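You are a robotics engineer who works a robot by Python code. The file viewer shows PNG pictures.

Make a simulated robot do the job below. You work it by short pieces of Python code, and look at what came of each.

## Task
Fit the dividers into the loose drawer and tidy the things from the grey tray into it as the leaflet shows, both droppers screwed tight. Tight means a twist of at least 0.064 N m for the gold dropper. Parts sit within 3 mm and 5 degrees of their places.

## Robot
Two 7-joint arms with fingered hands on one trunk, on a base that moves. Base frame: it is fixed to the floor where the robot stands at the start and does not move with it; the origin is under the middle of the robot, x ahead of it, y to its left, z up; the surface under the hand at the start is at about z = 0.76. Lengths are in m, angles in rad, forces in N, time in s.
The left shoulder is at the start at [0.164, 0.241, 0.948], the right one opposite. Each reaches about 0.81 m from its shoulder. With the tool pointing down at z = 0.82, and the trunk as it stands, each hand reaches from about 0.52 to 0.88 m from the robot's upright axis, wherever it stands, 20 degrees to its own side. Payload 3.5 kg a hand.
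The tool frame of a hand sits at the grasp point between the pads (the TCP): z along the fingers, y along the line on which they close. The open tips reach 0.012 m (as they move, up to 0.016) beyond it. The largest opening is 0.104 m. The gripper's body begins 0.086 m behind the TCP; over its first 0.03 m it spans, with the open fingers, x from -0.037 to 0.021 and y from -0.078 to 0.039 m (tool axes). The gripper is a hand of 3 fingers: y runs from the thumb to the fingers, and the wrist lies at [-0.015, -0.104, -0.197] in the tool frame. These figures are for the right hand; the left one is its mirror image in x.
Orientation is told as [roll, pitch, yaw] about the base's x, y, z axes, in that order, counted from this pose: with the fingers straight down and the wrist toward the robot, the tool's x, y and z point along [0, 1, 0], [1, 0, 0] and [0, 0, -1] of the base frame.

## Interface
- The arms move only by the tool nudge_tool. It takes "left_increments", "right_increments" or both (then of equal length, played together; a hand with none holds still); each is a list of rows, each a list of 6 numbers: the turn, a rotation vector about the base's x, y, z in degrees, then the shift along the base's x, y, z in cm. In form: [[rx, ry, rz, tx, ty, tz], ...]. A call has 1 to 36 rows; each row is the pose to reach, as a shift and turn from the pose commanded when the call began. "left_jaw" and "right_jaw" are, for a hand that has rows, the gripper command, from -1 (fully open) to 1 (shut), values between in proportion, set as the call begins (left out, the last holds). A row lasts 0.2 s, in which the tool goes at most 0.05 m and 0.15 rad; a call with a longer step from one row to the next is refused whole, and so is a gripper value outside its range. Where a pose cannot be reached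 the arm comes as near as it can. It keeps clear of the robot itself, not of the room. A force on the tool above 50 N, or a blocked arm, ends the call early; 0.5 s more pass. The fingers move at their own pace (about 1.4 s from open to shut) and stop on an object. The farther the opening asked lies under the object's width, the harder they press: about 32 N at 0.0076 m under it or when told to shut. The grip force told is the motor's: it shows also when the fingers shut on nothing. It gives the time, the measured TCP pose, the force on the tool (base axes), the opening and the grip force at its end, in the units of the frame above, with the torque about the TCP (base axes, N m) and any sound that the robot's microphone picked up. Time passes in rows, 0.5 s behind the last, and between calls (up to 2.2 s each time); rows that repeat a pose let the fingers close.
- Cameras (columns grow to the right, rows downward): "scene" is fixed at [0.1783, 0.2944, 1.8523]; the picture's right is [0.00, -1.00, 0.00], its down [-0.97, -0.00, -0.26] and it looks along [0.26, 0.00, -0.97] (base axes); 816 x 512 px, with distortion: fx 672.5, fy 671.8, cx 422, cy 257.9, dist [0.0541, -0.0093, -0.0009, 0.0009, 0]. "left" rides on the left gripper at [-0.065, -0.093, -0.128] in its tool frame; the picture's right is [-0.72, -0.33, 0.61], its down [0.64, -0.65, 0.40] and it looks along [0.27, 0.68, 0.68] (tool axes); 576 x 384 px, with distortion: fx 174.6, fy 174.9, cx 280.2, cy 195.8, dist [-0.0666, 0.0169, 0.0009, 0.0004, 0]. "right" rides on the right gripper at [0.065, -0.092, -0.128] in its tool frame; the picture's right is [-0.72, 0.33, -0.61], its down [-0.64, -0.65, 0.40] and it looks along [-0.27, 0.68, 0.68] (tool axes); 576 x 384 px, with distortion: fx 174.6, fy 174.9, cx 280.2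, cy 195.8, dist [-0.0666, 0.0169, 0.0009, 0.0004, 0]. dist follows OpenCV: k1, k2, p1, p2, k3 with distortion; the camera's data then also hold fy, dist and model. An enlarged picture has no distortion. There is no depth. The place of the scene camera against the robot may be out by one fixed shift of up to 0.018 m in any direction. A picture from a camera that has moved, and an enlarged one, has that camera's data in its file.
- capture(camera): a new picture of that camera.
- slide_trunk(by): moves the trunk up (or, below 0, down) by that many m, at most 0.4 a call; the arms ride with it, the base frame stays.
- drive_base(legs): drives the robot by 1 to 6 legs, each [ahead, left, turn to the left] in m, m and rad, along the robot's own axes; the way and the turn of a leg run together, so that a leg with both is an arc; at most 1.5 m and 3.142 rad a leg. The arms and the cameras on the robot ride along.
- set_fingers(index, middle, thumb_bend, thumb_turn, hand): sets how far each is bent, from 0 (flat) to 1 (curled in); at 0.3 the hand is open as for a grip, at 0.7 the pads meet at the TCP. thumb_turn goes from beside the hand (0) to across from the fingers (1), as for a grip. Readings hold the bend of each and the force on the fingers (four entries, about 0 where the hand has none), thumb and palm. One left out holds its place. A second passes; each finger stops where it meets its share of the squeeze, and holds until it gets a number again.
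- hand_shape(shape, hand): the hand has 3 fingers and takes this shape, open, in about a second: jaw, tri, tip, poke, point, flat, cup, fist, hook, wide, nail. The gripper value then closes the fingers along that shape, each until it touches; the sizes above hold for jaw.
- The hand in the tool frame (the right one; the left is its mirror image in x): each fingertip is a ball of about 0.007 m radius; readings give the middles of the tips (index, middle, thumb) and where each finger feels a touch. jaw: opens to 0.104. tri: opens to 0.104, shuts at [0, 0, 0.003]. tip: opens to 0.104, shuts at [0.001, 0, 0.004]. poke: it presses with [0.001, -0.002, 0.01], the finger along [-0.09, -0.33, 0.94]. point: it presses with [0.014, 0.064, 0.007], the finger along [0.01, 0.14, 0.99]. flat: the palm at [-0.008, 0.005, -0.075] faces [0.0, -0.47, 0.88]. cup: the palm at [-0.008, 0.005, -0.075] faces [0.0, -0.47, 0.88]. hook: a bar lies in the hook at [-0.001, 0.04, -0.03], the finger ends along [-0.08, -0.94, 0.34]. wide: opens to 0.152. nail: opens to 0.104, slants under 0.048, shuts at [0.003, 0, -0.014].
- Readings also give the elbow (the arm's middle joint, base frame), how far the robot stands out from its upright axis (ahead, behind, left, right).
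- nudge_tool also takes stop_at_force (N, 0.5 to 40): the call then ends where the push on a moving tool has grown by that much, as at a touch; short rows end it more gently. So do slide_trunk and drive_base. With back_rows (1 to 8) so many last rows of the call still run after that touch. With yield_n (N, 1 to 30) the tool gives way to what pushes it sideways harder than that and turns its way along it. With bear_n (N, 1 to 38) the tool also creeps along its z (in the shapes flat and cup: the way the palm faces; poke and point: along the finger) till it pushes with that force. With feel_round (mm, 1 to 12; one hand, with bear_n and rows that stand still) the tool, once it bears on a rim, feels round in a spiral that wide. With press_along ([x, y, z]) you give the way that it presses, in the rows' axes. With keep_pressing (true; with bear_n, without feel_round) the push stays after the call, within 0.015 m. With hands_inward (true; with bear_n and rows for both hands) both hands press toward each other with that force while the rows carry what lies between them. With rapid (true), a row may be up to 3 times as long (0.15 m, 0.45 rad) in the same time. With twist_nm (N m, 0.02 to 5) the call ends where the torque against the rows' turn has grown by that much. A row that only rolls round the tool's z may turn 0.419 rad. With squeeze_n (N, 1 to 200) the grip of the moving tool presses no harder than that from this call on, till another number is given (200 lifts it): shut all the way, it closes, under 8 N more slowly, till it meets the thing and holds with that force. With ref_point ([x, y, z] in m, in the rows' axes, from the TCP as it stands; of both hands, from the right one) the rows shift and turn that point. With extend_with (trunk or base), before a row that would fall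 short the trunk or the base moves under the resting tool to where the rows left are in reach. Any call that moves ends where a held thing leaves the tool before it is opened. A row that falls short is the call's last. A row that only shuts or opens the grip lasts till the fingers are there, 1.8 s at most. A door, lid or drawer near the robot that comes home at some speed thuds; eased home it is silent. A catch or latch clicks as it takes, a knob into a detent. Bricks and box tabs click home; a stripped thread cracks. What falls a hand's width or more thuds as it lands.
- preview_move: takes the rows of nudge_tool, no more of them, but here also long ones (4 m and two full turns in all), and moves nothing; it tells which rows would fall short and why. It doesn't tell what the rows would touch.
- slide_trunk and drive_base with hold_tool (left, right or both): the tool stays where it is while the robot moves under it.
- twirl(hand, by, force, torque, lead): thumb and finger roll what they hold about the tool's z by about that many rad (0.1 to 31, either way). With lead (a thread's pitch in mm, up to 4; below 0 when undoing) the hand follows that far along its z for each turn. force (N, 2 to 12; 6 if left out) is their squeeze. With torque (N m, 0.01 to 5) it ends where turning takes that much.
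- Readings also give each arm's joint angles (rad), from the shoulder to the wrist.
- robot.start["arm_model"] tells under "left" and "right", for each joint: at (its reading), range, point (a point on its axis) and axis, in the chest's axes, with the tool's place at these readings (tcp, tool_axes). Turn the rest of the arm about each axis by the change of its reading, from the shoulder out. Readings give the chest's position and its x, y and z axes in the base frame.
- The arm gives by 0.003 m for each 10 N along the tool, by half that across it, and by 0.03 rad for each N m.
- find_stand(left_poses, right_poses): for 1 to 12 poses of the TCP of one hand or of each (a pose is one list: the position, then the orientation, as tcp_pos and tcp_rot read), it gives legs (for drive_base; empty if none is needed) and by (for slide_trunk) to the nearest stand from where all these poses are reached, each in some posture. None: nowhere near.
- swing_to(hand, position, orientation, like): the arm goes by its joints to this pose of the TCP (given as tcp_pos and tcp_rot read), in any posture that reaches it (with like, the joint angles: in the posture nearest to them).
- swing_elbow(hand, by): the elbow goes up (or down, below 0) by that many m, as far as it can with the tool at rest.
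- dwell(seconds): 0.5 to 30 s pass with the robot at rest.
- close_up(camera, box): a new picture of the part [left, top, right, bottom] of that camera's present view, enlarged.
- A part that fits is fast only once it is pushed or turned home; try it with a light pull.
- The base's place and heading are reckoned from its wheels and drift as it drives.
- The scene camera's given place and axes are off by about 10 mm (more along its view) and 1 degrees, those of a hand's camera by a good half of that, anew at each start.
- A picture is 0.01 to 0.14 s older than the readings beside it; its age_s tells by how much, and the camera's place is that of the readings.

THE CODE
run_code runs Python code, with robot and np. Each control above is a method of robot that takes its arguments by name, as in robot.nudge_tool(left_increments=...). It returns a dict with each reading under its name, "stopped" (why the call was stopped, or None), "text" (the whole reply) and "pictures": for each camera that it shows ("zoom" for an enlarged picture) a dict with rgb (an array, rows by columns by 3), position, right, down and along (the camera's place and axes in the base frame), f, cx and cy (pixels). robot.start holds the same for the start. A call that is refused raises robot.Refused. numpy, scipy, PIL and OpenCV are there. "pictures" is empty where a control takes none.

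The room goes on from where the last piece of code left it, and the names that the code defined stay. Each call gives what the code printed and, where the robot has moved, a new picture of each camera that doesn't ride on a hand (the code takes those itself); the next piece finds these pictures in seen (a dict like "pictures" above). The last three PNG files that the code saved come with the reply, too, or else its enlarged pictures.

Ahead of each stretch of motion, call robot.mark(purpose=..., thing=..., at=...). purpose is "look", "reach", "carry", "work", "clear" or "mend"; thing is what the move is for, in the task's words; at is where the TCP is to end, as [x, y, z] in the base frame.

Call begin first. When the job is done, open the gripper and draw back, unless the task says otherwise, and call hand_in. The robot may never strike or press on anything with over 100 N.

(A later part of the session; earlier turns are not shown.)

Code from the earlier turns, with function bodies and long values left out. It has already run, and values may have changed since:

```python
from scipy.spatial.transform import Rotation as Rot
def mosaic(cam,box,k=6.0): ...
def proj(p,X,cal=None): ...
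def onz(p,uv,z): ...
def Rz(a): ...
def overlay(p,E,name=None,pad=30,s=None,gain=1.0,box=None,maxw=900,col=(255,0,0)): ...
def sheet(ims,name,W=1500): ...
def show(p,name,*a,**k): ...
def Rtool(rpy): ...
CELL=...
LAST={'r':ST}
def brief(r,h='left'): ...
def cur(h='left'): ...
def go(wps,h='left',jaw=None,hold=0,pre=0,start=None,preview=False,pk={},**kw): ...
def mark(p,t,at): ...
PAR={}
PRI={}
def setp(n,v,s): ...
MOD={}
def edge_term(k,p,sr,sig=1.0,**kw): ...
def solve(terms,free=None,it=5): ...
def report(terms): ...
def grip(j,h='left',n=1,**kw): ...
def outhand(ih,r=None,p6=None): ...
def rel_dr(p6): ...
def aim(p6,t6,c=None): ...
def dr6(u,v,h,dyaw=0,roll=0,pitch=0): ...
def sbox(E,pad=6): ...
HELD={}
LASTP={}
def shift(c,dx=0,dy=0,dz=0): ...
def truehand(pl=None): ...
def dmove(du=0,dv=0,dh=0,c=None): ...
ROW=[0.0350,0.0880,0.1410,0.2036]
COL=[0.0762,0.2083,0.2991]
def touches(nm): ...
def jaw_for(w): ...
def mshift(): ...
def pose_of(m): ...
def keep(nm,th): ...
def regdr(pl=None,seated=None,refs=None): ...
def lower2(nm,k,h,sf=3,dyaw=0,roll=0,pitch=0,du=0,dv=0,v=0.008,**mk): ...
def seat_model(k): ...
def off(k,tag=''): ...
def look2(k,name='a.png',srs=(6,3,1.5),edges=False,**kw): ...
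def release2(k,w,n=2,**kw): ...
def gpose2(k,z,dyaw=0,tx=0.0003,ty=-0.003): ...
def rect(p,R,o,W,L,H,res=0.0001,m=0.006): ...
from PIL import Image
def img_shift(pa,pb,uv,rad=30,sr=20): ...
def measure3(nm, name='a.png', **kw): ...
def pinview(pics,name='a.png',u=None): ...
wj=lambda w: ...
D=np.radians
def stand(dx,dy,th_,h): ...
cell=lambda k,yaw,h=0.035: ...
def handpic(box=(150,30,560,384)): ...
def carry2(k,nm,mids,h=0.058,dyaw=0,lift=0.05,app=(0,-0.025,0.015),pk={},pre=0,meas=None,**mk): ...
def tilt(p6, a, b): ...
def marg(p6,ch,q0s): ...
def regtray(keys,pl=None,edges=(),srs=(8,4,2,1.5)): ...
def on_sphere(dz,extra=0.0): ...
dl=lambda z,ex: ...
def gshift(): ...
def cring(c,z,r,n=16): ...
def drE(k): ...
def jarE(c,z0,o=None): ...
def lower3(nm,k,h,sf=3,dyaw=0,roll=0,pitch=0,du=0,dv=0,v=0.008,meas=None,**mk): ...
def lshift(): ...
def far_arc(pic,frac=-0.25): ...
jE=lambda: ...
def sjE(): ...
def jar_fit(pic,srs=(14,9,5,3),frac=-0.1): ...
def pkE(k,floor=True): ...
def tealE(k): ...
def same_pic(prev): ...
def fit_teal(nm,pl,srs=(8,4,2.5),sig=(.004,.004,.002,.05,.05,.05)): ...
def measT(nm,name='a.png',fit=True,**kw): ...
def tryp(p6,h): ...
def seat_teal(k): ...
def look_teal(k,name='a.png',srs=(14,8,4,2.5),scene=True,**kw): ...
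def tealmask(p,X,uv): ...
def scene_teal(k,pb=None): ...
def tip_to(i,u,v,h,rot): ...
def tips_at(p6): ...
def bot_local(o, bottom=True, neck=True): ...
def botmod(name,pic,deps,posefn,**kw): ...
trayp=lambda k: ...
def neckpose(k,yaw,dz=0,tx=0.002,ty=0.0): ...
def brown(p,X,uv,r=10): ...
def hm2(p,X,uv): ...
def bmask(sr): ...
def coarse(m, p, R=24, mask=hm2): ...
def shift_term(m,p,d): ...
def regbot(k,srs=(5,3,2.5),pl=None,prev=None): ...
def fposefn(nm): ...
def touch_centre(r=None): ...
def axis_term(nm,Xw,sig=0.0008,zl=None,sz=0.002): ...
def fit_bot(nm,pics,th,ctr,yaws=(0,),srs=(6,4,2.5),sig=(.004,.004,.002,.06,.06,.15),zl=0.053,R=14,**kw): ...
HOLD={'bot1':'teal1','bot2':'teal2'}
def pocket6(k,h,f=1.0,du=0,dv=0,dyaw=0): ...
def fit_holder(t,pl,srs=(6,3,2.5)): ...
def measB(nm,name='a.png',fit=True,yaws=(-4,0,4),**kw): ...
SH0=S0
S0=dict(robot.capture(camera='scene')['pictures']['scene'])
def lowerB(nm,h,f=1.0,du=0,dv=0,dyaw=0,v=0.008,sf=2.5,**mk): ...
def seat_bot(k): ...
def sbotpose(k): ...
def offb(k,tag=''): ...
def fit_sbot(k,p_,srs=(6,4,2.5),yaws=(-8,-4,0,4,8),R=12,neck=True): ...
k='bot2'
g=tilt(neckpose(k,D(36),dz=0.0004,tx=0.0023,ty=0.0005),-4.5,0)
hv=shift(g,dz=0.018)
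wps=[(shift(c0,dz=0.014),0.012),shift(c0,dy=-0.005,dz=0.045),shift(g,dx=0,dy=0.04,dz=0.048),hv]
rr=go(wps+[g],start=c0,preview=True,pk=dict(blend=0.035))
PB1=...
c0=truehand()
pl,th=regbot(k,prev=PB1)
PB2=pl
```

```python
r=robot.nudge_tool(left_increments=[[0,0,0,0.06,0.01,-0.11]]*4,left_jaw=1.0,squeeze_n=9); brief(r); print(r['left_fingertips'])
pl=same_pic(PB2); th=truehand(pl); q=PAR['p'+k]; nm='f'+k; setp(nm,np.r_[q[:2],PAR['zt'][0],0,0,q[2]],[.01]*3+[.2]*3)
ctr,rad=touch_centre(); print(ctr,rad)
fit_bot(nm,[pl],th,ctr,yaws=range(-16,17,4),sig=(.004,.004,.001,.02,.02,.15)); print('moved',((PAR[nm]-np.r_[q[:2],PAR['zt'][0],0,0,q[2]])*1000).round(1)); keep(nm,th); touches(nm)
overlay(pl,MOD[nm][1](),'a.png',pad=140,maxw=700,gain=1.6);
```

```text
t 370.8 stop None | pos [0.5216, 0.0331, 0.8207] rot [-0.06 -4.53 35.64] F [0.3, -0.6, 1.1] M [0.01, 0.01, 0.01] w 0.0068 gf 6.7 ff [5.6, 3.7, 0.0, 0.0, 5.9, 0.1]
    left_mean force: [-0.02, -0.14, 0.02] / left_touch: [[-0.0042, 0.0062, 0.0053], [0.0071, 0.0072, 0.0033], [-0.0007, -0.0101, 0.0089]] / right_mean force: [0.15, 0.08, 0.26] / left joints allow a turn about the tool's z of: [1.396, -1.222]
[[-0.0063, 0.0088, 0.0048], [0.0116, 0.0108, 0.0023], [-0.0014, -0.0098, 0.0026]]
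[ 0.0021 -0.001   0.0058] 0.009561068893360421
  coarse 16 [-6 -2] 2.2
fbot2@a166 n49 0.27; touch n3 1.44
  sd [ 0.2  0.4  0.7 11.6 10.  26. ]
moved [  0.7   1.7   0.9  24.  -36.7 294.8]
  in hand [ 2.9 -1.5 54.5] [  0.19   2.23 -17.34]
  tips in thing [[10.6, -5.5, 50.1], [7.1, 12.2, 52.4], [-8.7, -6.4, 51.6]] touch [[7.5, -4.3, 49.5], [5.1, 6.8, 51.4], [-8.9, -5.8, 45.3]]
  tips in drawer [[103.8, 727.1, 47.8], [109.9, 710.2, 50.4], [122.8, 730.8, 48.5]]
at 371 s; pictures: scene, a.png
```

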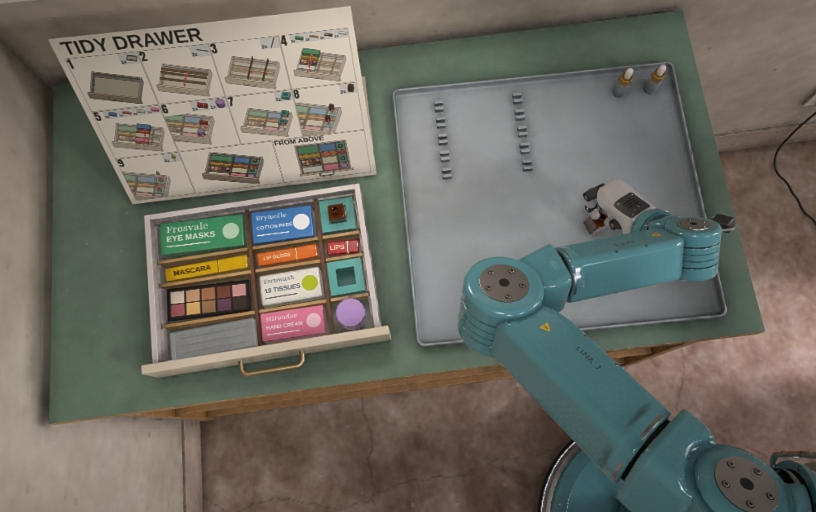

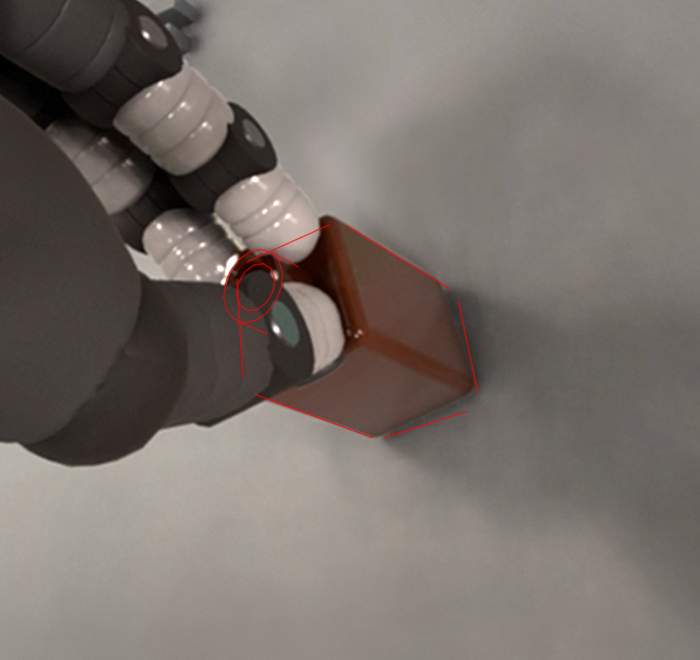

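```python
def touch_centre(r=None):
    T=np.array((r or LAST['r'])['left_fingertips'],float); A=2*(T[1:,:2]-T[0,:2]); b=(T[1:,:2]**2).sum(1)-(T[0,:2]**2).sum(); c=np.linalg.solve(A,b); return np.r_[c,T[:,2].mean()],np.linalg.norm(T[0,:2]-c)
ctr,rad=touch_centre(); print(ctr,rad)
PAR[nm][:]=np.r_[q[:2],PAR['zt'][0],0,0,q[2]]
fit_bot(nm,[pl],th,ctr,yaws=range(12,45,4),sig=(.004,.004,.001,.03,.03,.15),zl=0.052); print('moved',((PAR[nm]-np.r_[q[:2],PAR['zt'][0],0,0,q[2]])*1000).round(1)); keep(nm,th); touches(nm)
ps_=mosaic('scene',sbox(MOD[nm][1](),10))
sheet([overlay(pl,MOD[nm][1](),pad=100,maxw=700,gain=1.6),overlay(ps_,MOD[botmod('tmp',ps_,[nm],fposefn(nm))][1](),pad=50,maxw=600,gain=1.4)],'a.png',W=1400)
```

```text
[0.0036 0.0015 0.0032] 0.012311039257925385
  coarse 24 [-5 -3] 2.23
fbot2@a166 n54 0.35; touch n3 0.06
  sd [ 0.2  0.4  0.6 12.2 11.4 16.9]
moved [  1.2   1.3   0.3 -10.3 -28.1 415. ]
  in hand [ 2.3 -1.4 55. ] [ -1.25   2.84 -10.46]
  tips in thing [[9.1, -7.7, 50.6], [7.7, 10.2, 53.4], [-10.2, -6.3, 51.9]] touch [[6.2, -6.1, 50.0], [5.0, 5.1, 52.2], [-10.3, -5.5, 45.6]]
  tips in drawer [[103.8, 727.1, 47.8], [109.9, 710.2, 50.4], [122.8, 730.8, 48.5]]
at 371 s; pictures: a.png
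```

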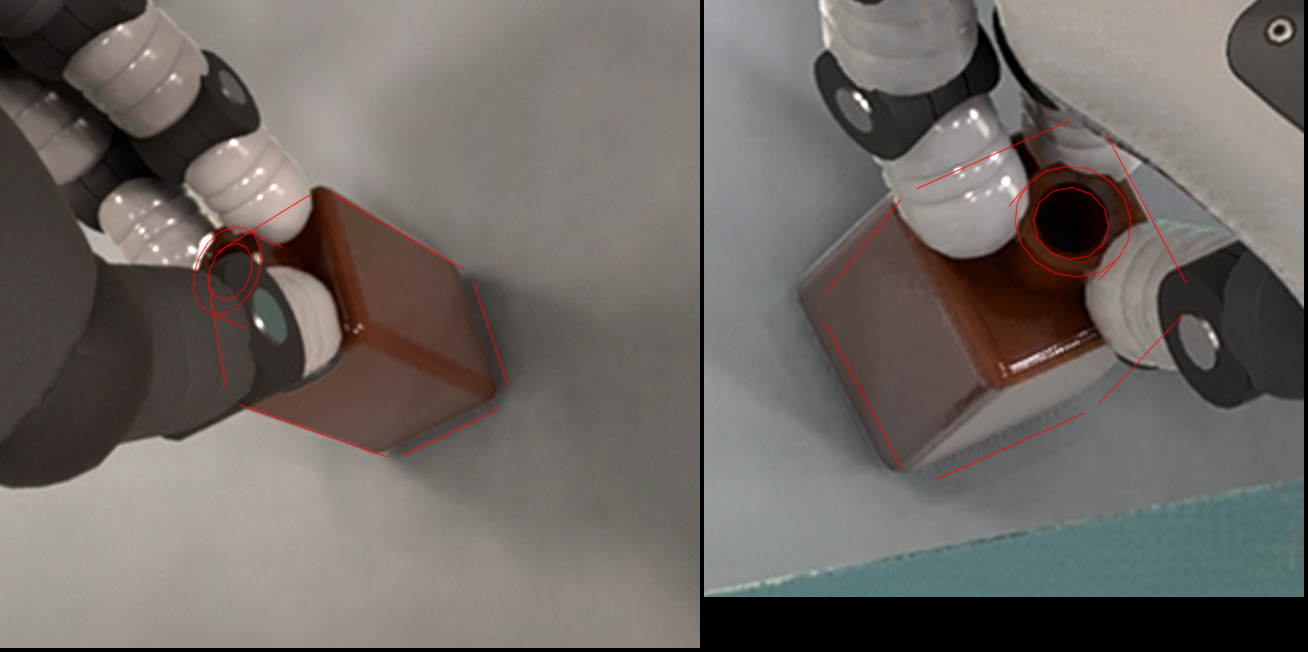

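```python
R0,t0=fposefn(nm)(); neck=t0+R0@[0,0,0.053]
best_=None
for (rx,ry) in [(0,0),(D(2),0),(D(2),D(-2)),(D(3),D(-4)),(0,D(-4))]:
    R1=Rot.from_rotvec([rx,ry,0]).as_matrix()@R0; PAR[nm][:]=np.r_[neck-R1@[0,0,0.053],Rot.from_matrix(R1).as_euler('xyz')]; PRI[nm]=(PAR[nm].copy(),np.array([.004,.004,.002,.08,.08,.1]))
    Xw=th[:3]+Rtool(th[3:])@ctr
    for sr in (5,3,2):
        botmod(nm,pl,[nm],fposefn(nm)); T_=[edge_term(nm,pl,sr,thr=1.2,step=0.002,mask=hm2),axis_term(nm,Xw,zl=0.052),edge_term(botmod(nm+'_s',ps_,[nm],fposefn(nm)),ps_,sr,thr=1.5,step=0.002,mask=lambda p,X,uv:X[2]<0.80)]; solve(T_,free=[nm])
    report(T_); sc=coarse(nm,pl,R=8); print((PAR[nm]*1000).round(1),sc); cost=sum(np.mean(np.minimum(np.abs(t['f']()),2)) for t in T_ if t)
    if best_ is None or cost<best_[0]: best_=(cost,PAR[nm].copy())
PAR[nm][:]=best_[1]; keep(nm,th); touches(nm)
sheet([overlay(pl,MOD[botmod(nm,pl,[nm],fposefn(nm))][1](),pad=100,maxw=700,gain=1.6),overlay(ps_,MOD[botmod('tmp',ps_,[nm],fposefn(nm))][1](),pad=50,maxw=600,gain=1.4)],'a.png',W=1400)
c0=truehand()
for dy in (0,90):
    h6=aim(PAR[nm],pocket6(k,0.004,dyaw=D(dy)),c0); print(np.degrees(h6[3:]).round(1),tryp(h6,0.225),tryp(shift(h6,dz=0.04),0.225))
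```

```text
fbot2@a166 n54 0.37; touch n3 0.39; fbot2_s@scene n21 0.42
[522.8  33.8 767.4   6.5 -39.7 423. ] (array([0, 0]), np.float64(1.9608731526306196))
fbot2@a166 n55 0.65; touch n3 0.76; fbot2_s@scene n45 0.45
[523.8  35.9 768.4  37.8 -83.9 450.9] (array([7, 3]), np.float64(1.9657407998301408))
fbot2@a166 n55 0.63; touch n3 0.61; fbot2_s@scene n44 0.29
[523.9  35.9 768.4  34.3 -82.7 446. ] (array([7, 3]), np.float64(1.9431344581200607))
fbot2@a166 n35 0.49; touch n3 0.44; fbot2_s@scene n35 0.25
[524.3  36.2 768.7  29.6 -66.5 398.8] (array([7, 5]), np.float64(1.901449976567865))
fbot2@a166 n27 0.59; touch n3 0.08; fbot2_s@scene n37 0.16
[525.7  33.9 768.5 -29.1 -91.6 401.2] (array([4, 7]), np.float64(1.531655848355599))
  in hand [ 1.2  1.6 55. ] [ -2.5   -0.83 -12.64]
  tips in thing [[9.4, -7.9, 49.8], [7.5, 9.9, 53.1], [-9.8, -7.3, 52.3]] touch [[6.4, -6.4, 49.4], [4.9, 4.7, 51.9], [-10.3, -6.4, 46.0]]
  tips in drawer [[103.8, 727.1, 47.8], [109.9, 710.2, 50.4], [122.8, 730.8, 48.5]]
[ 2.6  0.3 23.4] (np.float64(0.6746904353342935), array([ 1.0801,  1.8909, -1.7199,  1.5889,  1.1011, -0.2458,  0.8429])) (np.float64(0.5879571139038726), array([ 1.1789,  1.9777, -1.6674,  1.6504,  1.2901, -0.376 ,  0.6047]))
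[  2.6   0.3 113.4] (np.float64(0.5810200496012845), array([ 1.4751,  1.5439, -1.8357,  1.3696,  1.1113, -1.4261,  2.169 ])) (np.float64(0.4636020604734772), array([ 1.3943,  1.6039, -1.6225,  1.4346,  1.0846, -1.5435,  2.1152]))
at 371 s; pictures: a.png
```

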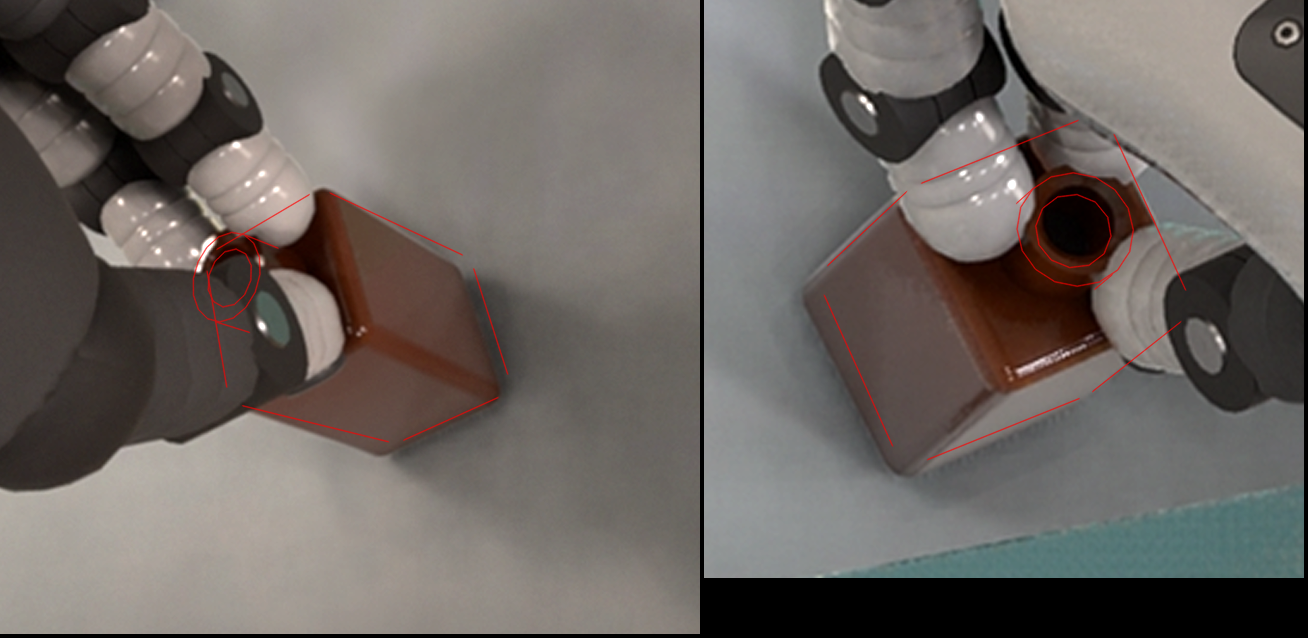

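```python
PAR[nm][:]=np.array([523.9,35.9,768.4,34.3,-82.7,446.])/1000; keep(nm,th)
im=[overlay(pl,MOD[botmod(nm,pl,[nm],fposefn(nm))][1](),pad=100,maxw=600,gain=1.6),overlay(ps_,MOD[botmod('tmp',ps_,[nm],fposefn(nm))][1](),pad=50,maxw=500,gain=1.4)]; sheet(im,'b.png',W=1200)
c0=truehand(); h6=aim(PAR[nm],pocket6(k,0.046),c0); print(h6)
wps=[(shift(c0,dz=0.015),0.01),shift(c0,dx=-0.002,dy=0.008,dz=0.05),np.r_[0.47,0.26,c0[2]+0.078,(c0[3:]+h6[3:])/2],shift(h6,0,-0.012,0.022),h6]
rr=go(wps+[shift(h6,dz=-0.042)],start=c0,preview=True,pk=dict(blend=0.03))
if 'every row' in rr['text']:
    mark('carry','bottle',aim(PAR[nm],pocket6(k,0.0037),c0)); r=go(wps,start=c0,pk=dict(blend=0.03)); th=measB(nm,zl=0.052)
```

```text
in hand [ 3.9  1.3 55.1] [  1.33  -0.28 -10.09]
[ 0.422   0.4415  0.8726 -0.022   0.009   0.3629]
17 rows: every row is in reach

16 rows t 374.4 stop None | pos [0.4234, 0.4422, 0.8711] rot [-1.2   0.11 21.03] F [-0.1, -1.2, -0.4] M [0.02, 0.01, 0.0] w 0.0058 gf 6.9 ff [3.5, 3.8, 0.0, 0.0, 5.2, 0.0]
    left_touch: [[-0.0025, 0.0054, 0.0025], [0.0067, 0.0063, 0.0045], [-0.0001, -0.0041, 0.0034]] / left joints allow a turn about the tool's z of: [0.0, 0.0]
    off target mm [ 1.4  0.7 -1.5] deg [ 0.06 -0.4   0.23] q [1.018, 1.957, -1.597, 1.562, 1.772, -0.265, 0.192]
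Tsgreen@a167 n124 0.13; Tspal@a167 n452 0.05; Tstissue@a167 n348 0.01; Tspink@a167 n316 0.06; Tslips@a167 n28 0.20; DR@a167 n722 1.05; sA@a167 n137 0.77; sB@a167 n178 0.54; sC@a167 n257 1.08; sS1@a167 n111 0.45; sS2@a167 n124 0.79
  true-read mm [ 1.9 -2.6 -0.  -2.7 -4.3 -0.9]
  before [137.29 302.04  44.42   0.02  -0.65   0.87]
tteal2@a167 n58 0.56
  teal2 left off: du 0.1 dv 0.3 (0.3 mm), 1.2 deg
  touch centre [2.9 1.7 3.3] 11.5
  coarse 0 [ 4 -1] 1.7
fbot2@a167 n53 0.55; touch n3 0.68
  sd [ 0.3  0.4  0.7 12.9 13.  15.7]
  in hand [ 2.2  0.6 54.4] [ -0.53   0.38 -11.8 ]
  u,v,h,roll,pitch,yaw [137.65 303.88  45.2   -1.83  -0.03  -0.85] pocket [141.12 299.38   1.2 ]
  tips [[128.3, 309.2, 96.6], [130.8, 292.0, 95.4], [147.5, 306.4, 97.0]]
at 374 s; pictures: scene, b.png, a.png
```

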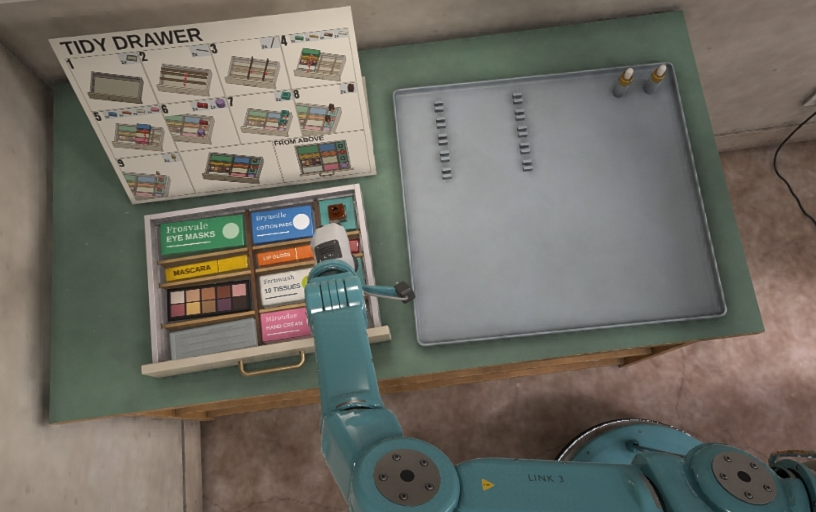

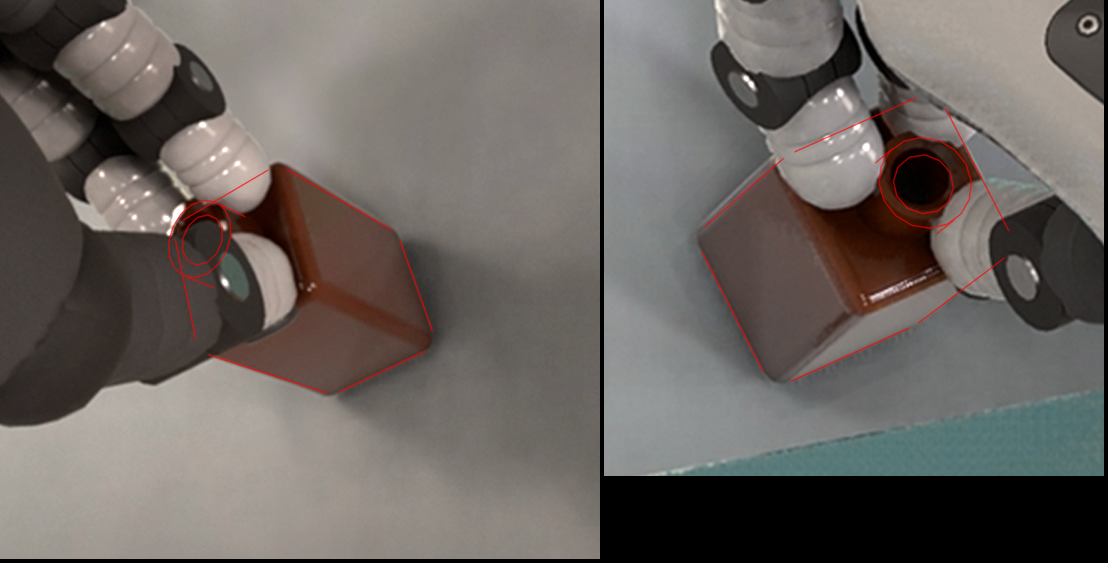

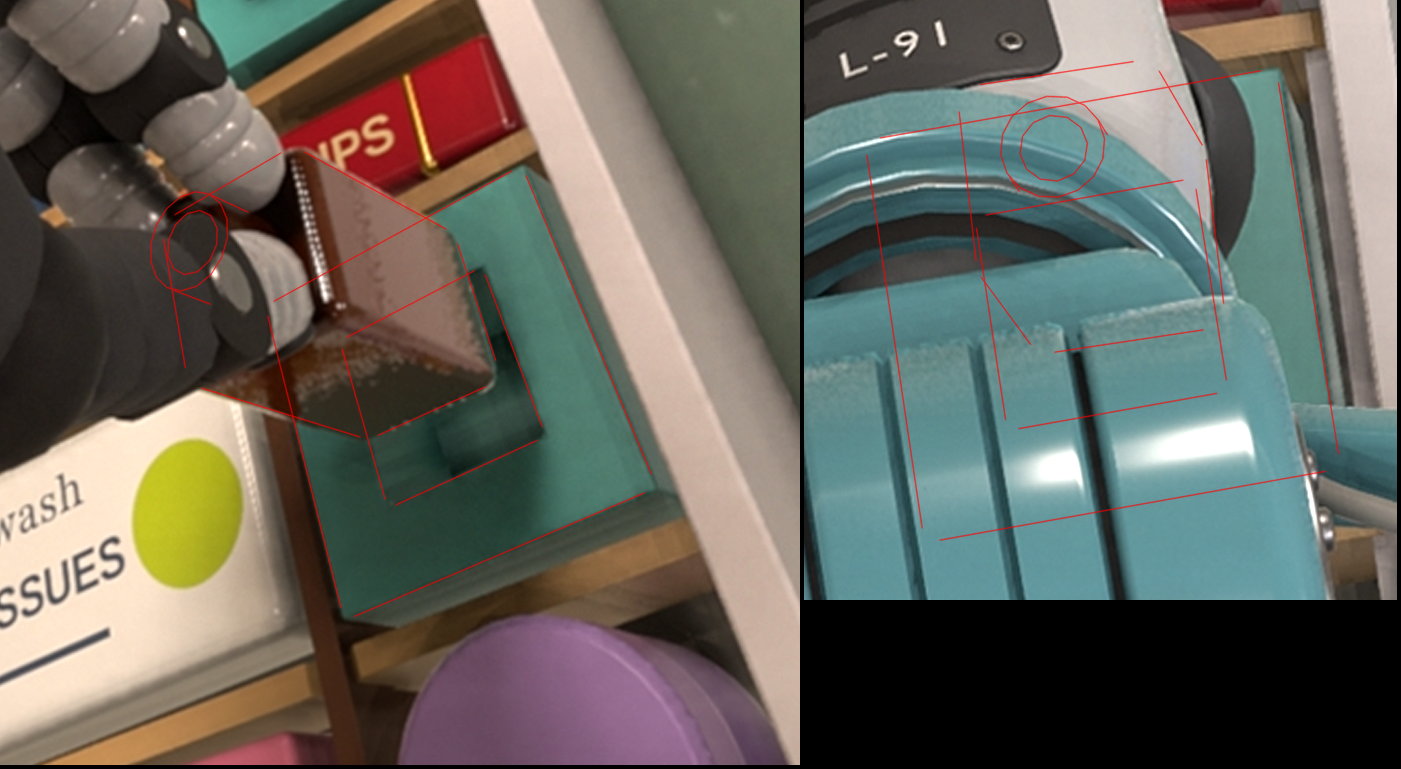

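```python
PAR['steal2'][2]=D(0.8)
r=lowerB(nm,0.0345,zl=0.052)
```

```text
3 rows: every row is in reach

3 rows t 375.5 stop None | pos [0.4191, 0.4451, 0.8576] rot [ 0.46  0.17 22.35] F [-0.2, 0.7, -0.6] M [-0.03, -0.04, -0.01] w 0.0059 gf 6.0 ff [3.4, 3.7, 0.0, 0.0, 5.3, 0.1]
    left_touch: [[-0.0024, 0.0056, 0.0029], [0.0074, 0.0072, 0.0042], [0.0005, -0.0046, 0.0028]] / left joints allow a turn about the tool's z of: [0.0, 0.0]
    off target mm [-2.4  3.4 -2.7] deg [ 0.02  0.65 -0.27] q [0.901, 1.944, -1.566, 1.58, 1.576, -0.197, 0.429]
Tsgreen@a168 n44 0.39; Tspal@a168 n450 0.04; Tstissue@a168 n262 0.04; Tspink@a168 n316 0.02; Tslips@a168 n52 0.03; DR@a168 n778 1.13; sA@a168 n128 0.60; sB@a168 n178 0.44; sC@a168 n255 0.92; sS1@a168 n105 0.38; sS2@a168 n124 0.60
  true-read mm [ 1.  -3.1  1.7 -0.6 -2.3 -1.3]
  before [142.86 298.98  33.52  -0.12   0.5    0.46]
tteal2@a168 n61 0.35
  teal2 left off: du 0.0 dv 0.2 (0.2 mm), 0.8 deg
  touch centre [2.9 1.7 3.3] 11.5
  coarse 0 [1 0] 1.64
fbot2@a168 n51 0.43; touch n3 0.55
  sd [ 0.3  0.4  0.7 14.6 11.9 19.5]
  in hand [ 1.9 -0.2 54.1] [ -1.12   1.29 -16.9 ]
  u,v,h,roll,pitch,yaw [143.58 299.41  33.79  -0.73   1.45  -4.64] pocket [141.05 299.33   0.79]
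  tips [[132.9, 305.6, 84.6], [135.8, 288.5, 84.0], [152.2, 303.3, 85.3]]
hand err [-1.3  0.3 -1.  -0.3  9.  -6. ]
at 375 s; pictures: scene, a.png
```

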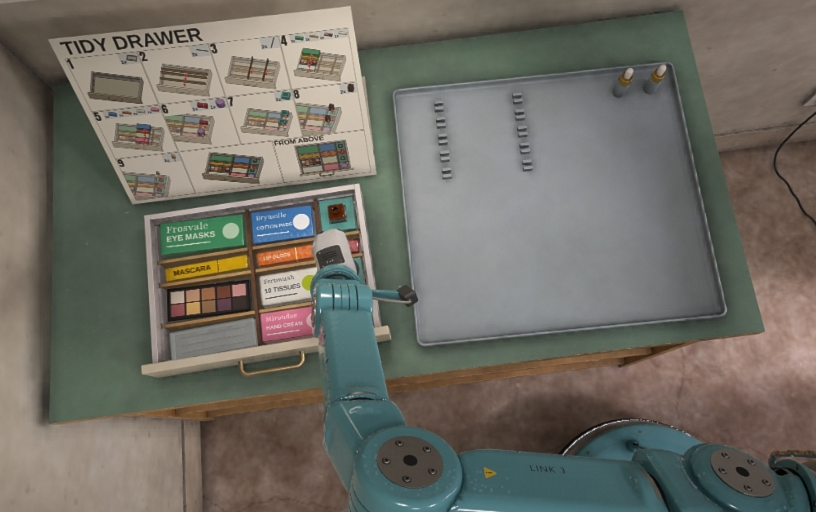

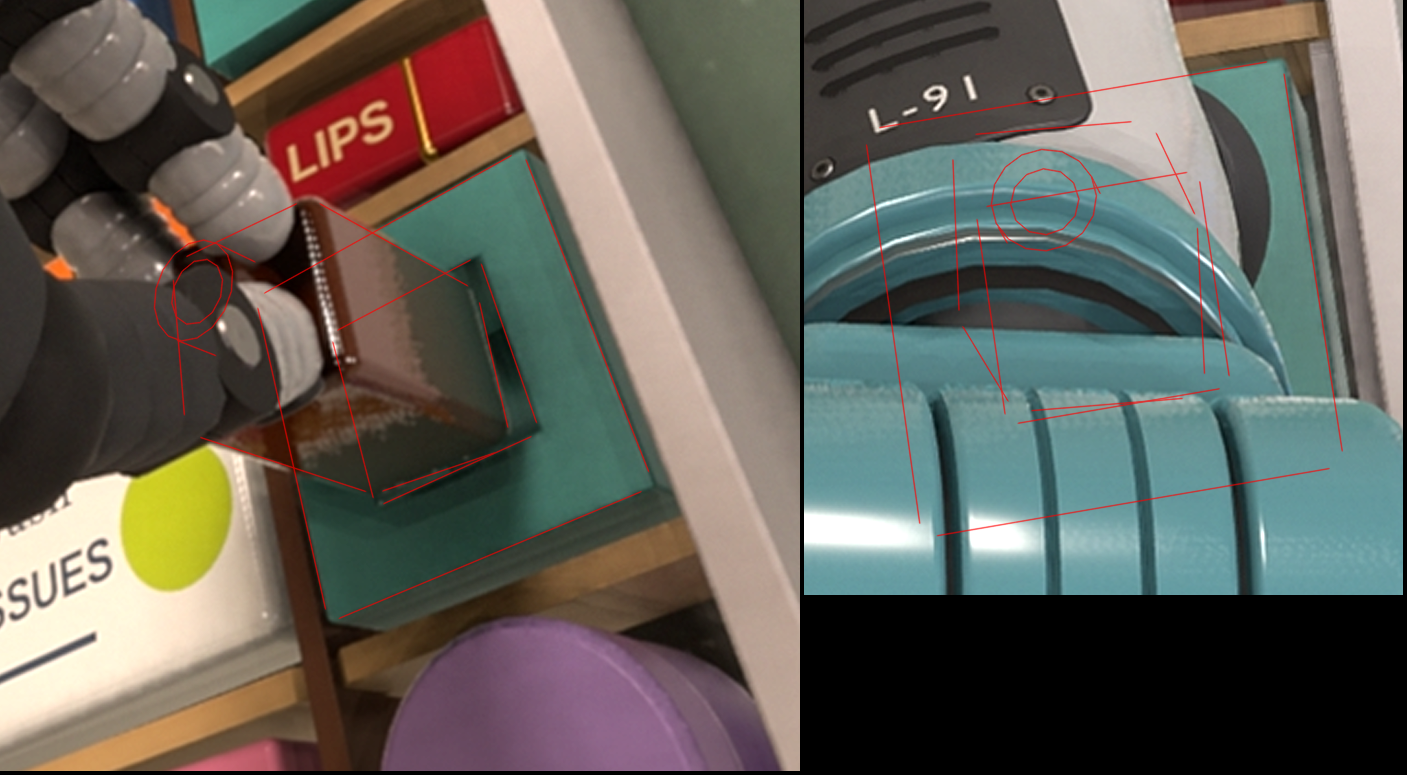

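```python
pl=LASTP['l']; th=truehand(pl); A=PAR[nm].copy()
PAR[nm][:]=dr6(0.14286,0.29898,0.03352,D(0.46),D(-0.12),D(0.5)); PRI[nm]=(PAR[nm].copy(),np.array([.002,.002,.001,.03,.03,.02])); ctr,rad=touch_centre(); Xw=th[:3]+Rtool(th[3:])@ctr
for sr in (3,2): botmod(nm,pl,[nm],fposefn(nm)); T_=[edge_term(nm,pl,sr,thr=0.8,step=0.002,mask=hm2),axis_term(nm,Xw,zl=0.052)]; solve(T_,free=[nm])
report(T_); print(rel_dr(PAR[nm])); E=MOD[nm][1](); uv=proj(pl,np.array([e[i] for e in E for i in (0,1)])); bx=[uv[:,0].min()-10,uv[:,1].min()-25,uv[:,0].max()+40,uv[:,1].max()+30]
i1=overlay(pl,E,box=bx,s=4,gain=2.0); i0=show(pl,'/tmp/_t.png',[int(round(v)) for v in bx],4,gain=2.0); Image.fromarray(np.hstack([i0,i1])).save('a.png')
```

```text
fbot2@a168 n47 0.27; touch n3 0.29
[143.05 299.39  33.25  -0.96   1.03  -0.06]
at 375 s; pictures: a.png
```

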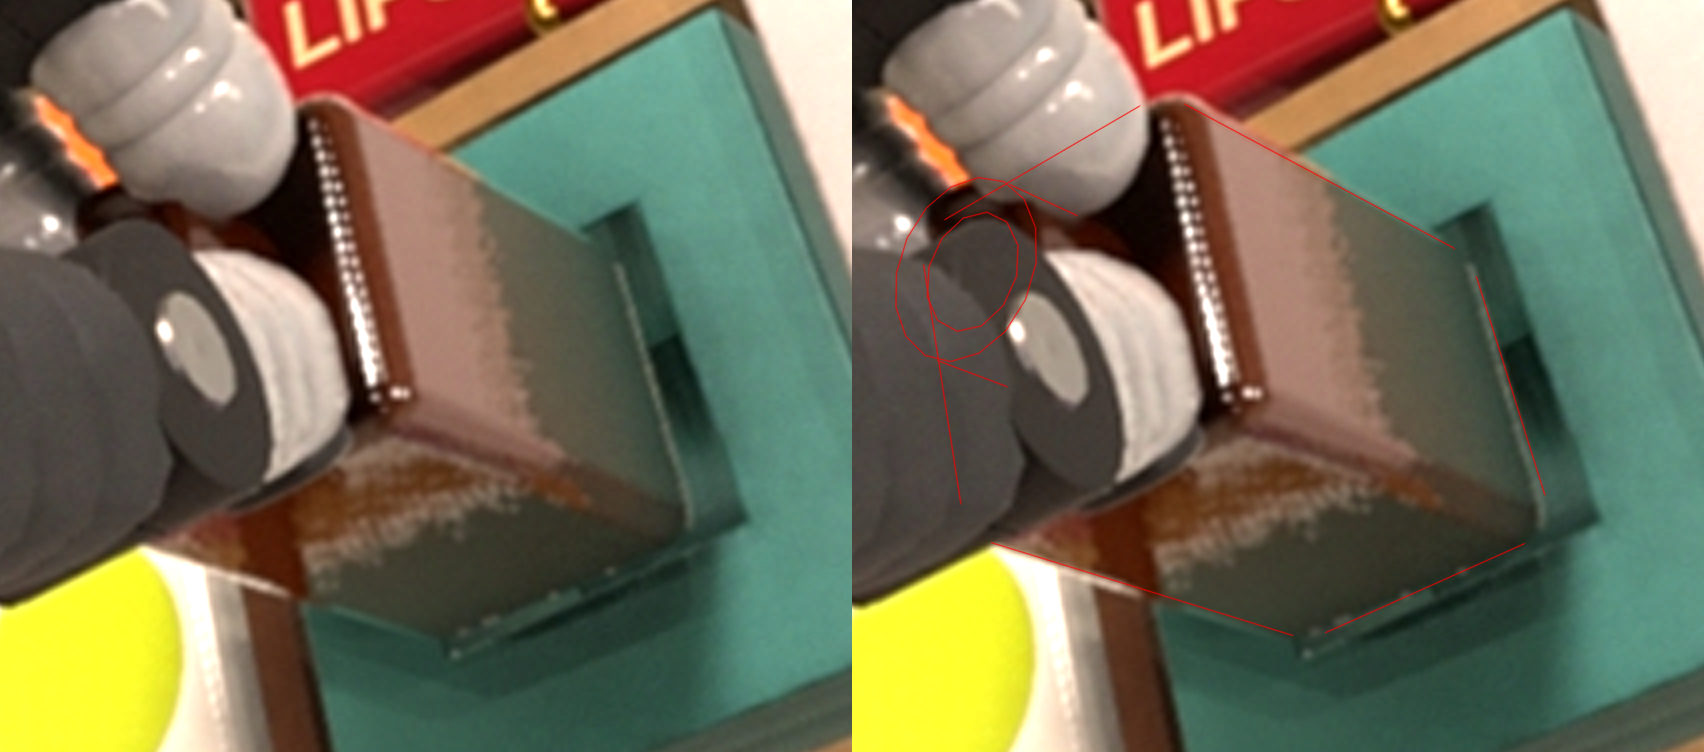

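```python
keep(nm,th); c0=truehand()
wps=[(dmove(-0.0024,0,-0.0005,c0),0.003),(dmove(-0.0024,0,-0.006,c0),0.004),dmove(-0.0013,0.0005,-0.021,c0),dmove(-0.0012,0.0005,-0.029,c0)]
r=go(wps,start=c0,pk=dict(v=0.007,blend=0.0012,vend=0.002),stop_at_force=2.5)
pl,th=regdr(); fit_holder('teal2',pl); PAR[nm][:]=outhand(HELD[nm],p6=th); print(rel_dr(PAR[nm])); ctr,rad=touch_centre(); print('neck',rel_dr(np.r_[th[:3]+Rtool(th[3:])@ctr,0,0,0])[:3])
overlay(pl,MOD[botmod(nm,pl,[nm],fposefn(nm),bottom=False)][1]()+MOD['tteal2'][1](),'a.png',pad=70,maxw=900,gain=1.6);
```

```text
in hand [ 1.8  0.3 54.7] [ -1.37   0.9  -12.31]
6 rows t 377.2 stop None | pos [0.4198, 0.4438, 0.8287] rot [ 0.46  0.29 22.46] F [-0.2, 0.9, -0.7] M [-0.05, -0.01, 0.0] w 0.0059 gf 6.0 ff [3.5, 3.8, 0.0, 0.1, 5.2, 0.0]
    left_touch: [[-0.0017, 0.0051, 0.0035], [0.0066, 0.0065, 0.0032], [-0.0001, -0.0037, 0.0029]] / left joints allow a turn about the tool's z of: [0.0, 0.0]
    off target mm [-1.6  2.1 -1.6] deg [0.03 0.25 0.19] q [0.887, 1.873, -1.618, 1.531, 1.412, -0.133, 0.604]
Tsgreen@a169 n38 0.42; Tspal@a169 n426 0.03; Tstissue@a169 n246 0.04; Tspink@a169 n316 0.02; Tslips@a169 n26 0.05; DR@a169 n538 0.96; sA@a169 n121 0.60; sB@a169 n179 0.40; sC@a169 n252 0.97; sS1@a169 n114 0.48; sS2@a169 n93 0.67
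  true-read mm [ 2.4 -3.5  0.5 -2.  -3.2 -3. ]
tteal2@a169 n60 0.23
  teal2 left off: du -0.1 dv 1.8 (1.8 mm), 0.1 deg
[141.37 301.53   3.11  -1.06   1.08  -0.04]
neck [140.06 300.38  54.5 ]
at 377 s; pictures: scene, a.png
```

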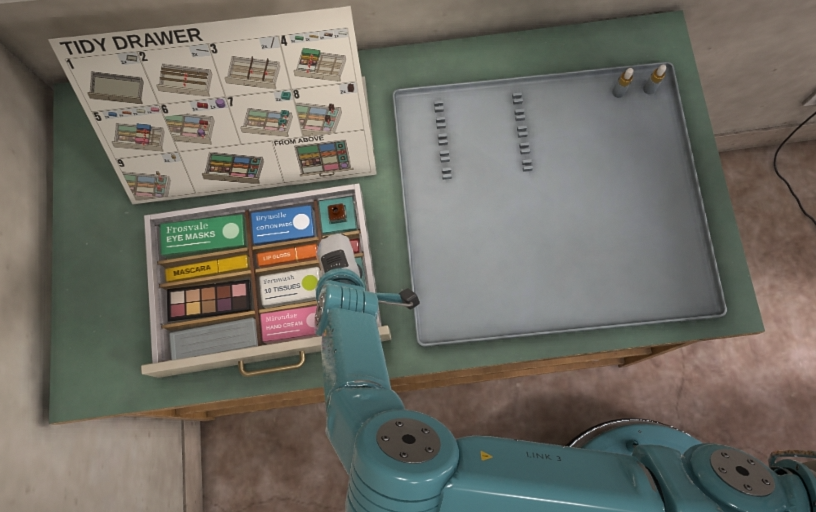

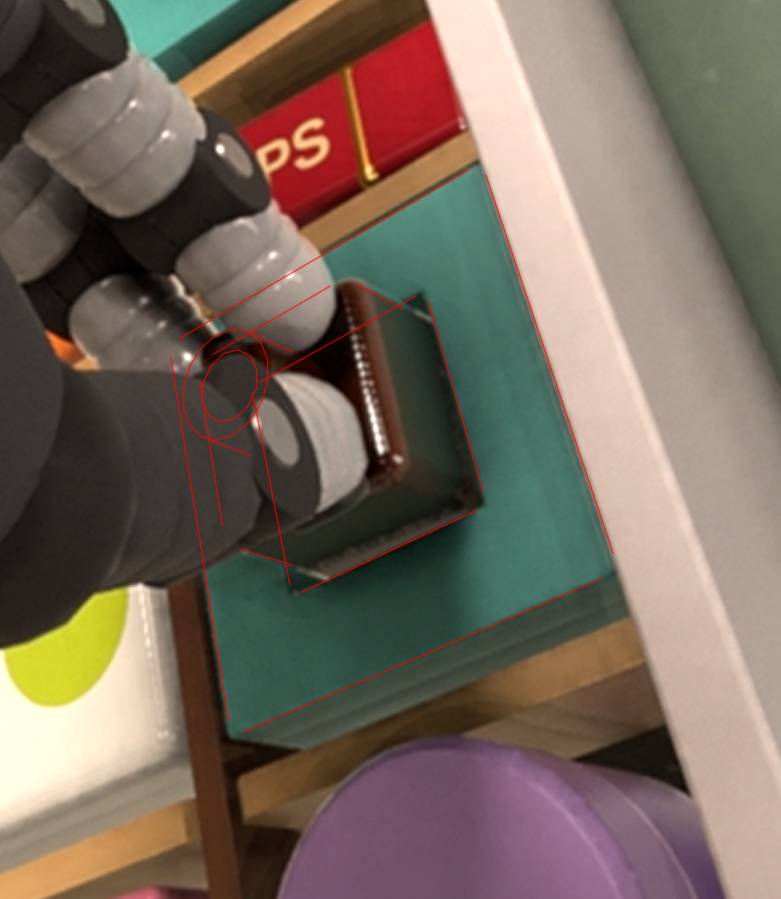

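```python
c0=truehand(); r=go([dmove(0.0005,-0.0018,0.0002,c0)],start=c0,pk=dict(v=0.004,vend=0.002))
mark('clear','bottle',cur()); r=grip(jaw_for(0.024),n=1)
seat_bot(k); pl,th=regdr(); fit_holder('teal2',pl); fit_sbot(k,pl); print(tips_at(th))
overlay(pl,MOD['s'+k][1]()+MOD['tteal2'][1](),'a.png',pad=70,maxw=900,gain=1.6);
```

```text
1 rows t 377.8 stop None | pos [0.4192, 0.4474, 0.8276] rot [ 0.46  0.17 22.46] F [-0.7, 0.2, -0.8] M [0.0, -0.03, 0.0] w 0.0065 gf 6.2 ff [2.9, 3.2, 0.1, 0.0, 4.8, 0.0]
    left_touch: [[-0.0026, 0.006, 0.0028], [0.0074, 0.0066, 0.0023], [0.0, -0.0038, 0.0026]] / left joints allow a turn about the tool's z of: [0.0, 0.0]
    off target mm [-2.2  5.5 -1.8] deg [0.11 0.07 0.17] q [0.874, 1.873, -1.614, 1.524, 1.456, -0.122, 0.564]
t 379.1 stop None | pos [0.4194, 0.4472, 0.8277] rot [ 0.46  0.17 22.46] F [0.3, -0.1, 0.1] M [-0.03, 0.03, -0.01] w 0.0232 gf 0.1 ff [0.0, 0.0, 0.0, 0.0, 0.0, 0.0]
    left_mean force: [0.06, -0.03, -0.14] / right_mean force: [0.09, 0.28, -0.27] / left joints allow a turn about the tool's z of: [0.0, 0.0]
    tips [[-0.006, 0.0182, 0.0042], [0.0109, 0.018, 0.0037], [-0.0005, -0.0205, 0.003]]
Tsgreen@a170 n22 0.29; Tspal@a170 n434 0.03; Tstissue@a170 n124 0.04; Tspink@a170 n316 0.02; Tslips@a170 n30 0.04; DR@a170 n552 0.81; sA@a170 n125 0.54; sB@a170 n170 0.38; sC@a170 n255 0.94; sS1@a170 n104 0.52; sS2@a170 n95 0.75
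  true-read mm [ 1.6 -4.6  1.5 -0.6 -1.4 -2.4]
tteal2@a170 n48 0.39
  teal2 left off: du -0.1 dv 2.1 (2.1 mm), 0.4 deg
sbot2@a170 n48 0.39
  bot2 left: from cell centre du 0.7 dv -0.1 (0.7 mm) -4.5 deg | from pocket du 0.8 dv -2.1, -4.9 deg
[[122.8, 303.1, 53.5], [126.6, 286.6, 54.1], [161.8, 306.0, 54.8]]
at 379 s; pictures: scene, a.png
```

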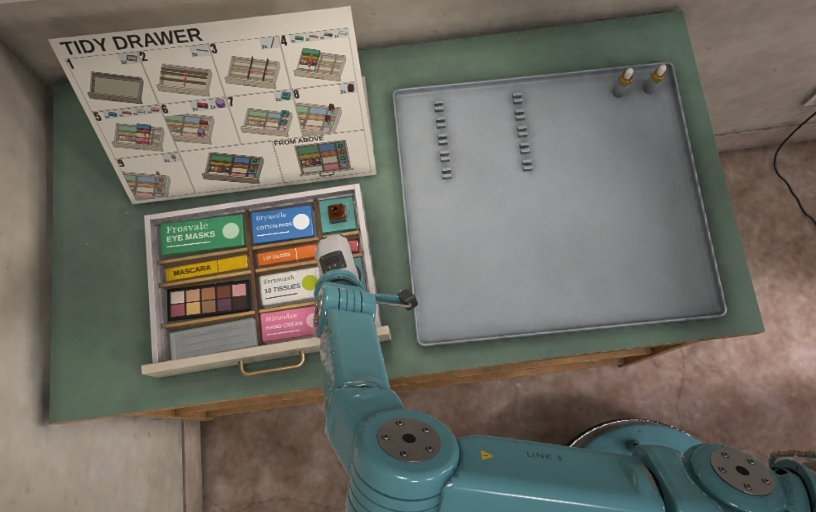

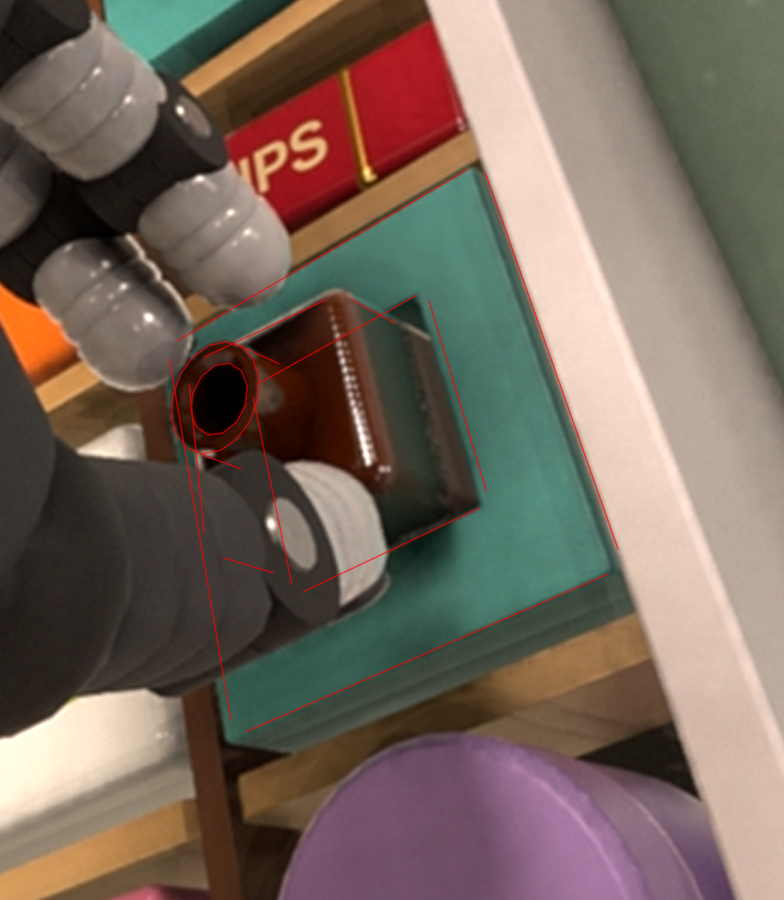

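```python
print(onz(S0,np.array([[680.,12.],[600.,22.],[500.,35.]]),0.762))
E=MOD['dr1'][1]()+MOD['dr2'][1](); pd_=mosaic('scene',sbox(E,12)); print(PAR['ddr'],PAR['pdr1'],PAR['pdr2'])
i0=overlay(pd_,E,pad=50,maxw=800,gain=1.3)
Ms=[]
for i in range(6):
    rr=robot.capture(camera='right'); Ms.append(rr.get('left_moment'))
print(Ms, rr.get('t'))
uv=proj(pd_,np.array([e[i] for e in E for i in (0,1)])); bx=[int(max(0,uv[:,0].min()-50)),int(max(0,uv[:,1].min()-50)),int(min(pd_['rgb'].shape[1],uv[:,0].max()+50)),int(min(pd_['rgb'].shape[0],uv[:,1].max()+50))]
i1=show(pd_,'/tmp/_t.png',bx,2.0,gain=1.3); sheet([i1,i0],'a.png',W=1750)
```

```text
[[ 0.9367 -0.1401  0.762 ]
 [ 0.9167  0.0049  0.762 ]
 [ 0.8898  0.1873  0.762 ]]
[0.011  0.038  0.0098 0.0519 0.006  0.07  ] [ 0.7728 -0.0196] [ 0.7792 -0.074 ]
[None, None, None, None, None, None] None
at 379 s; pictures: a.png
```

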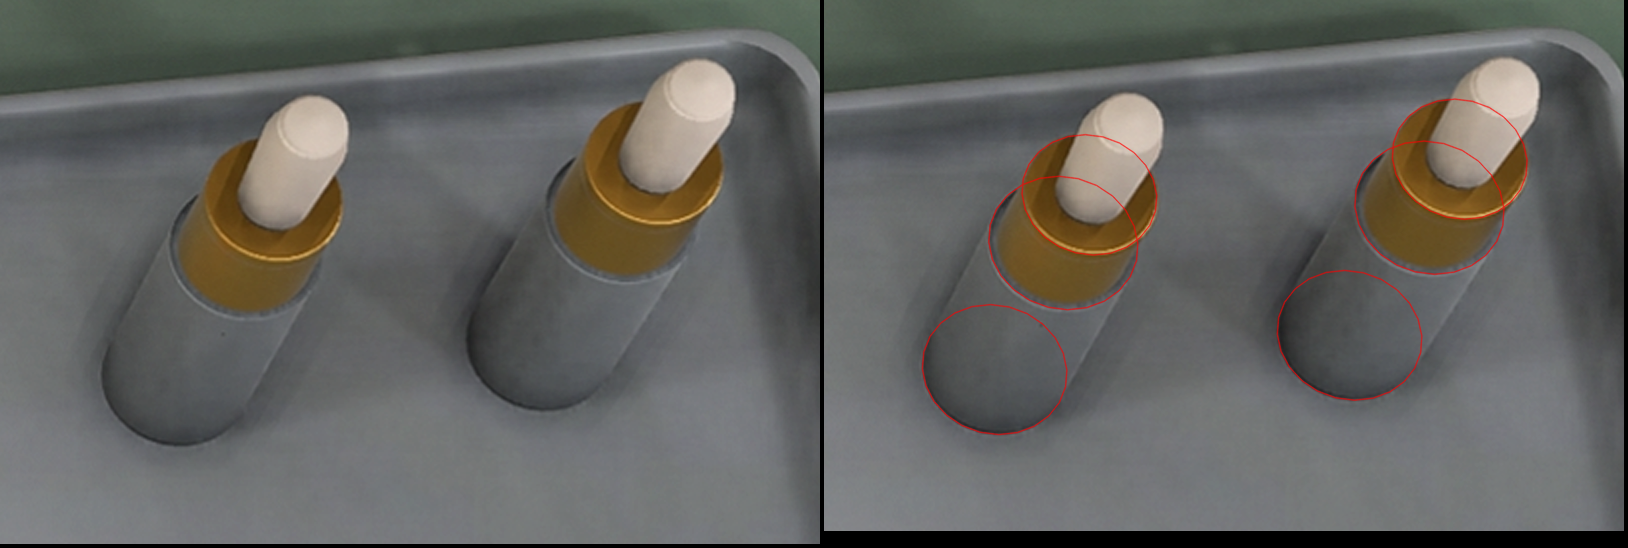

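```python
a_=mosaic('scene',[115,160,185,205]); b_=mosaic('scene',[285,92,350,142]); c_=mosaic('scene',[290,135,360,182])
def crop_(p,box,s=2.2):
    uv=np.array([[box[0],box[1]],[box[2],box[3]]],float); X=onz(S0,uv,0.85); q=proj(p,X); H,W=p['rgb'].shape[:2]
    return show(p,'/tmp/_t.png',[int(max(0,q[0,0])),int(max(0,q[0,1])),int(min(W,q[1,0])),int(min(H,q[1,1]))],s,gain=1.1)
sheet([crop_(a_,[115,160,185,205]),crop_(b_,[285,92,350,142])],'a.png',W=1850)
```

```text
at 379 s; pictures: a.png
```

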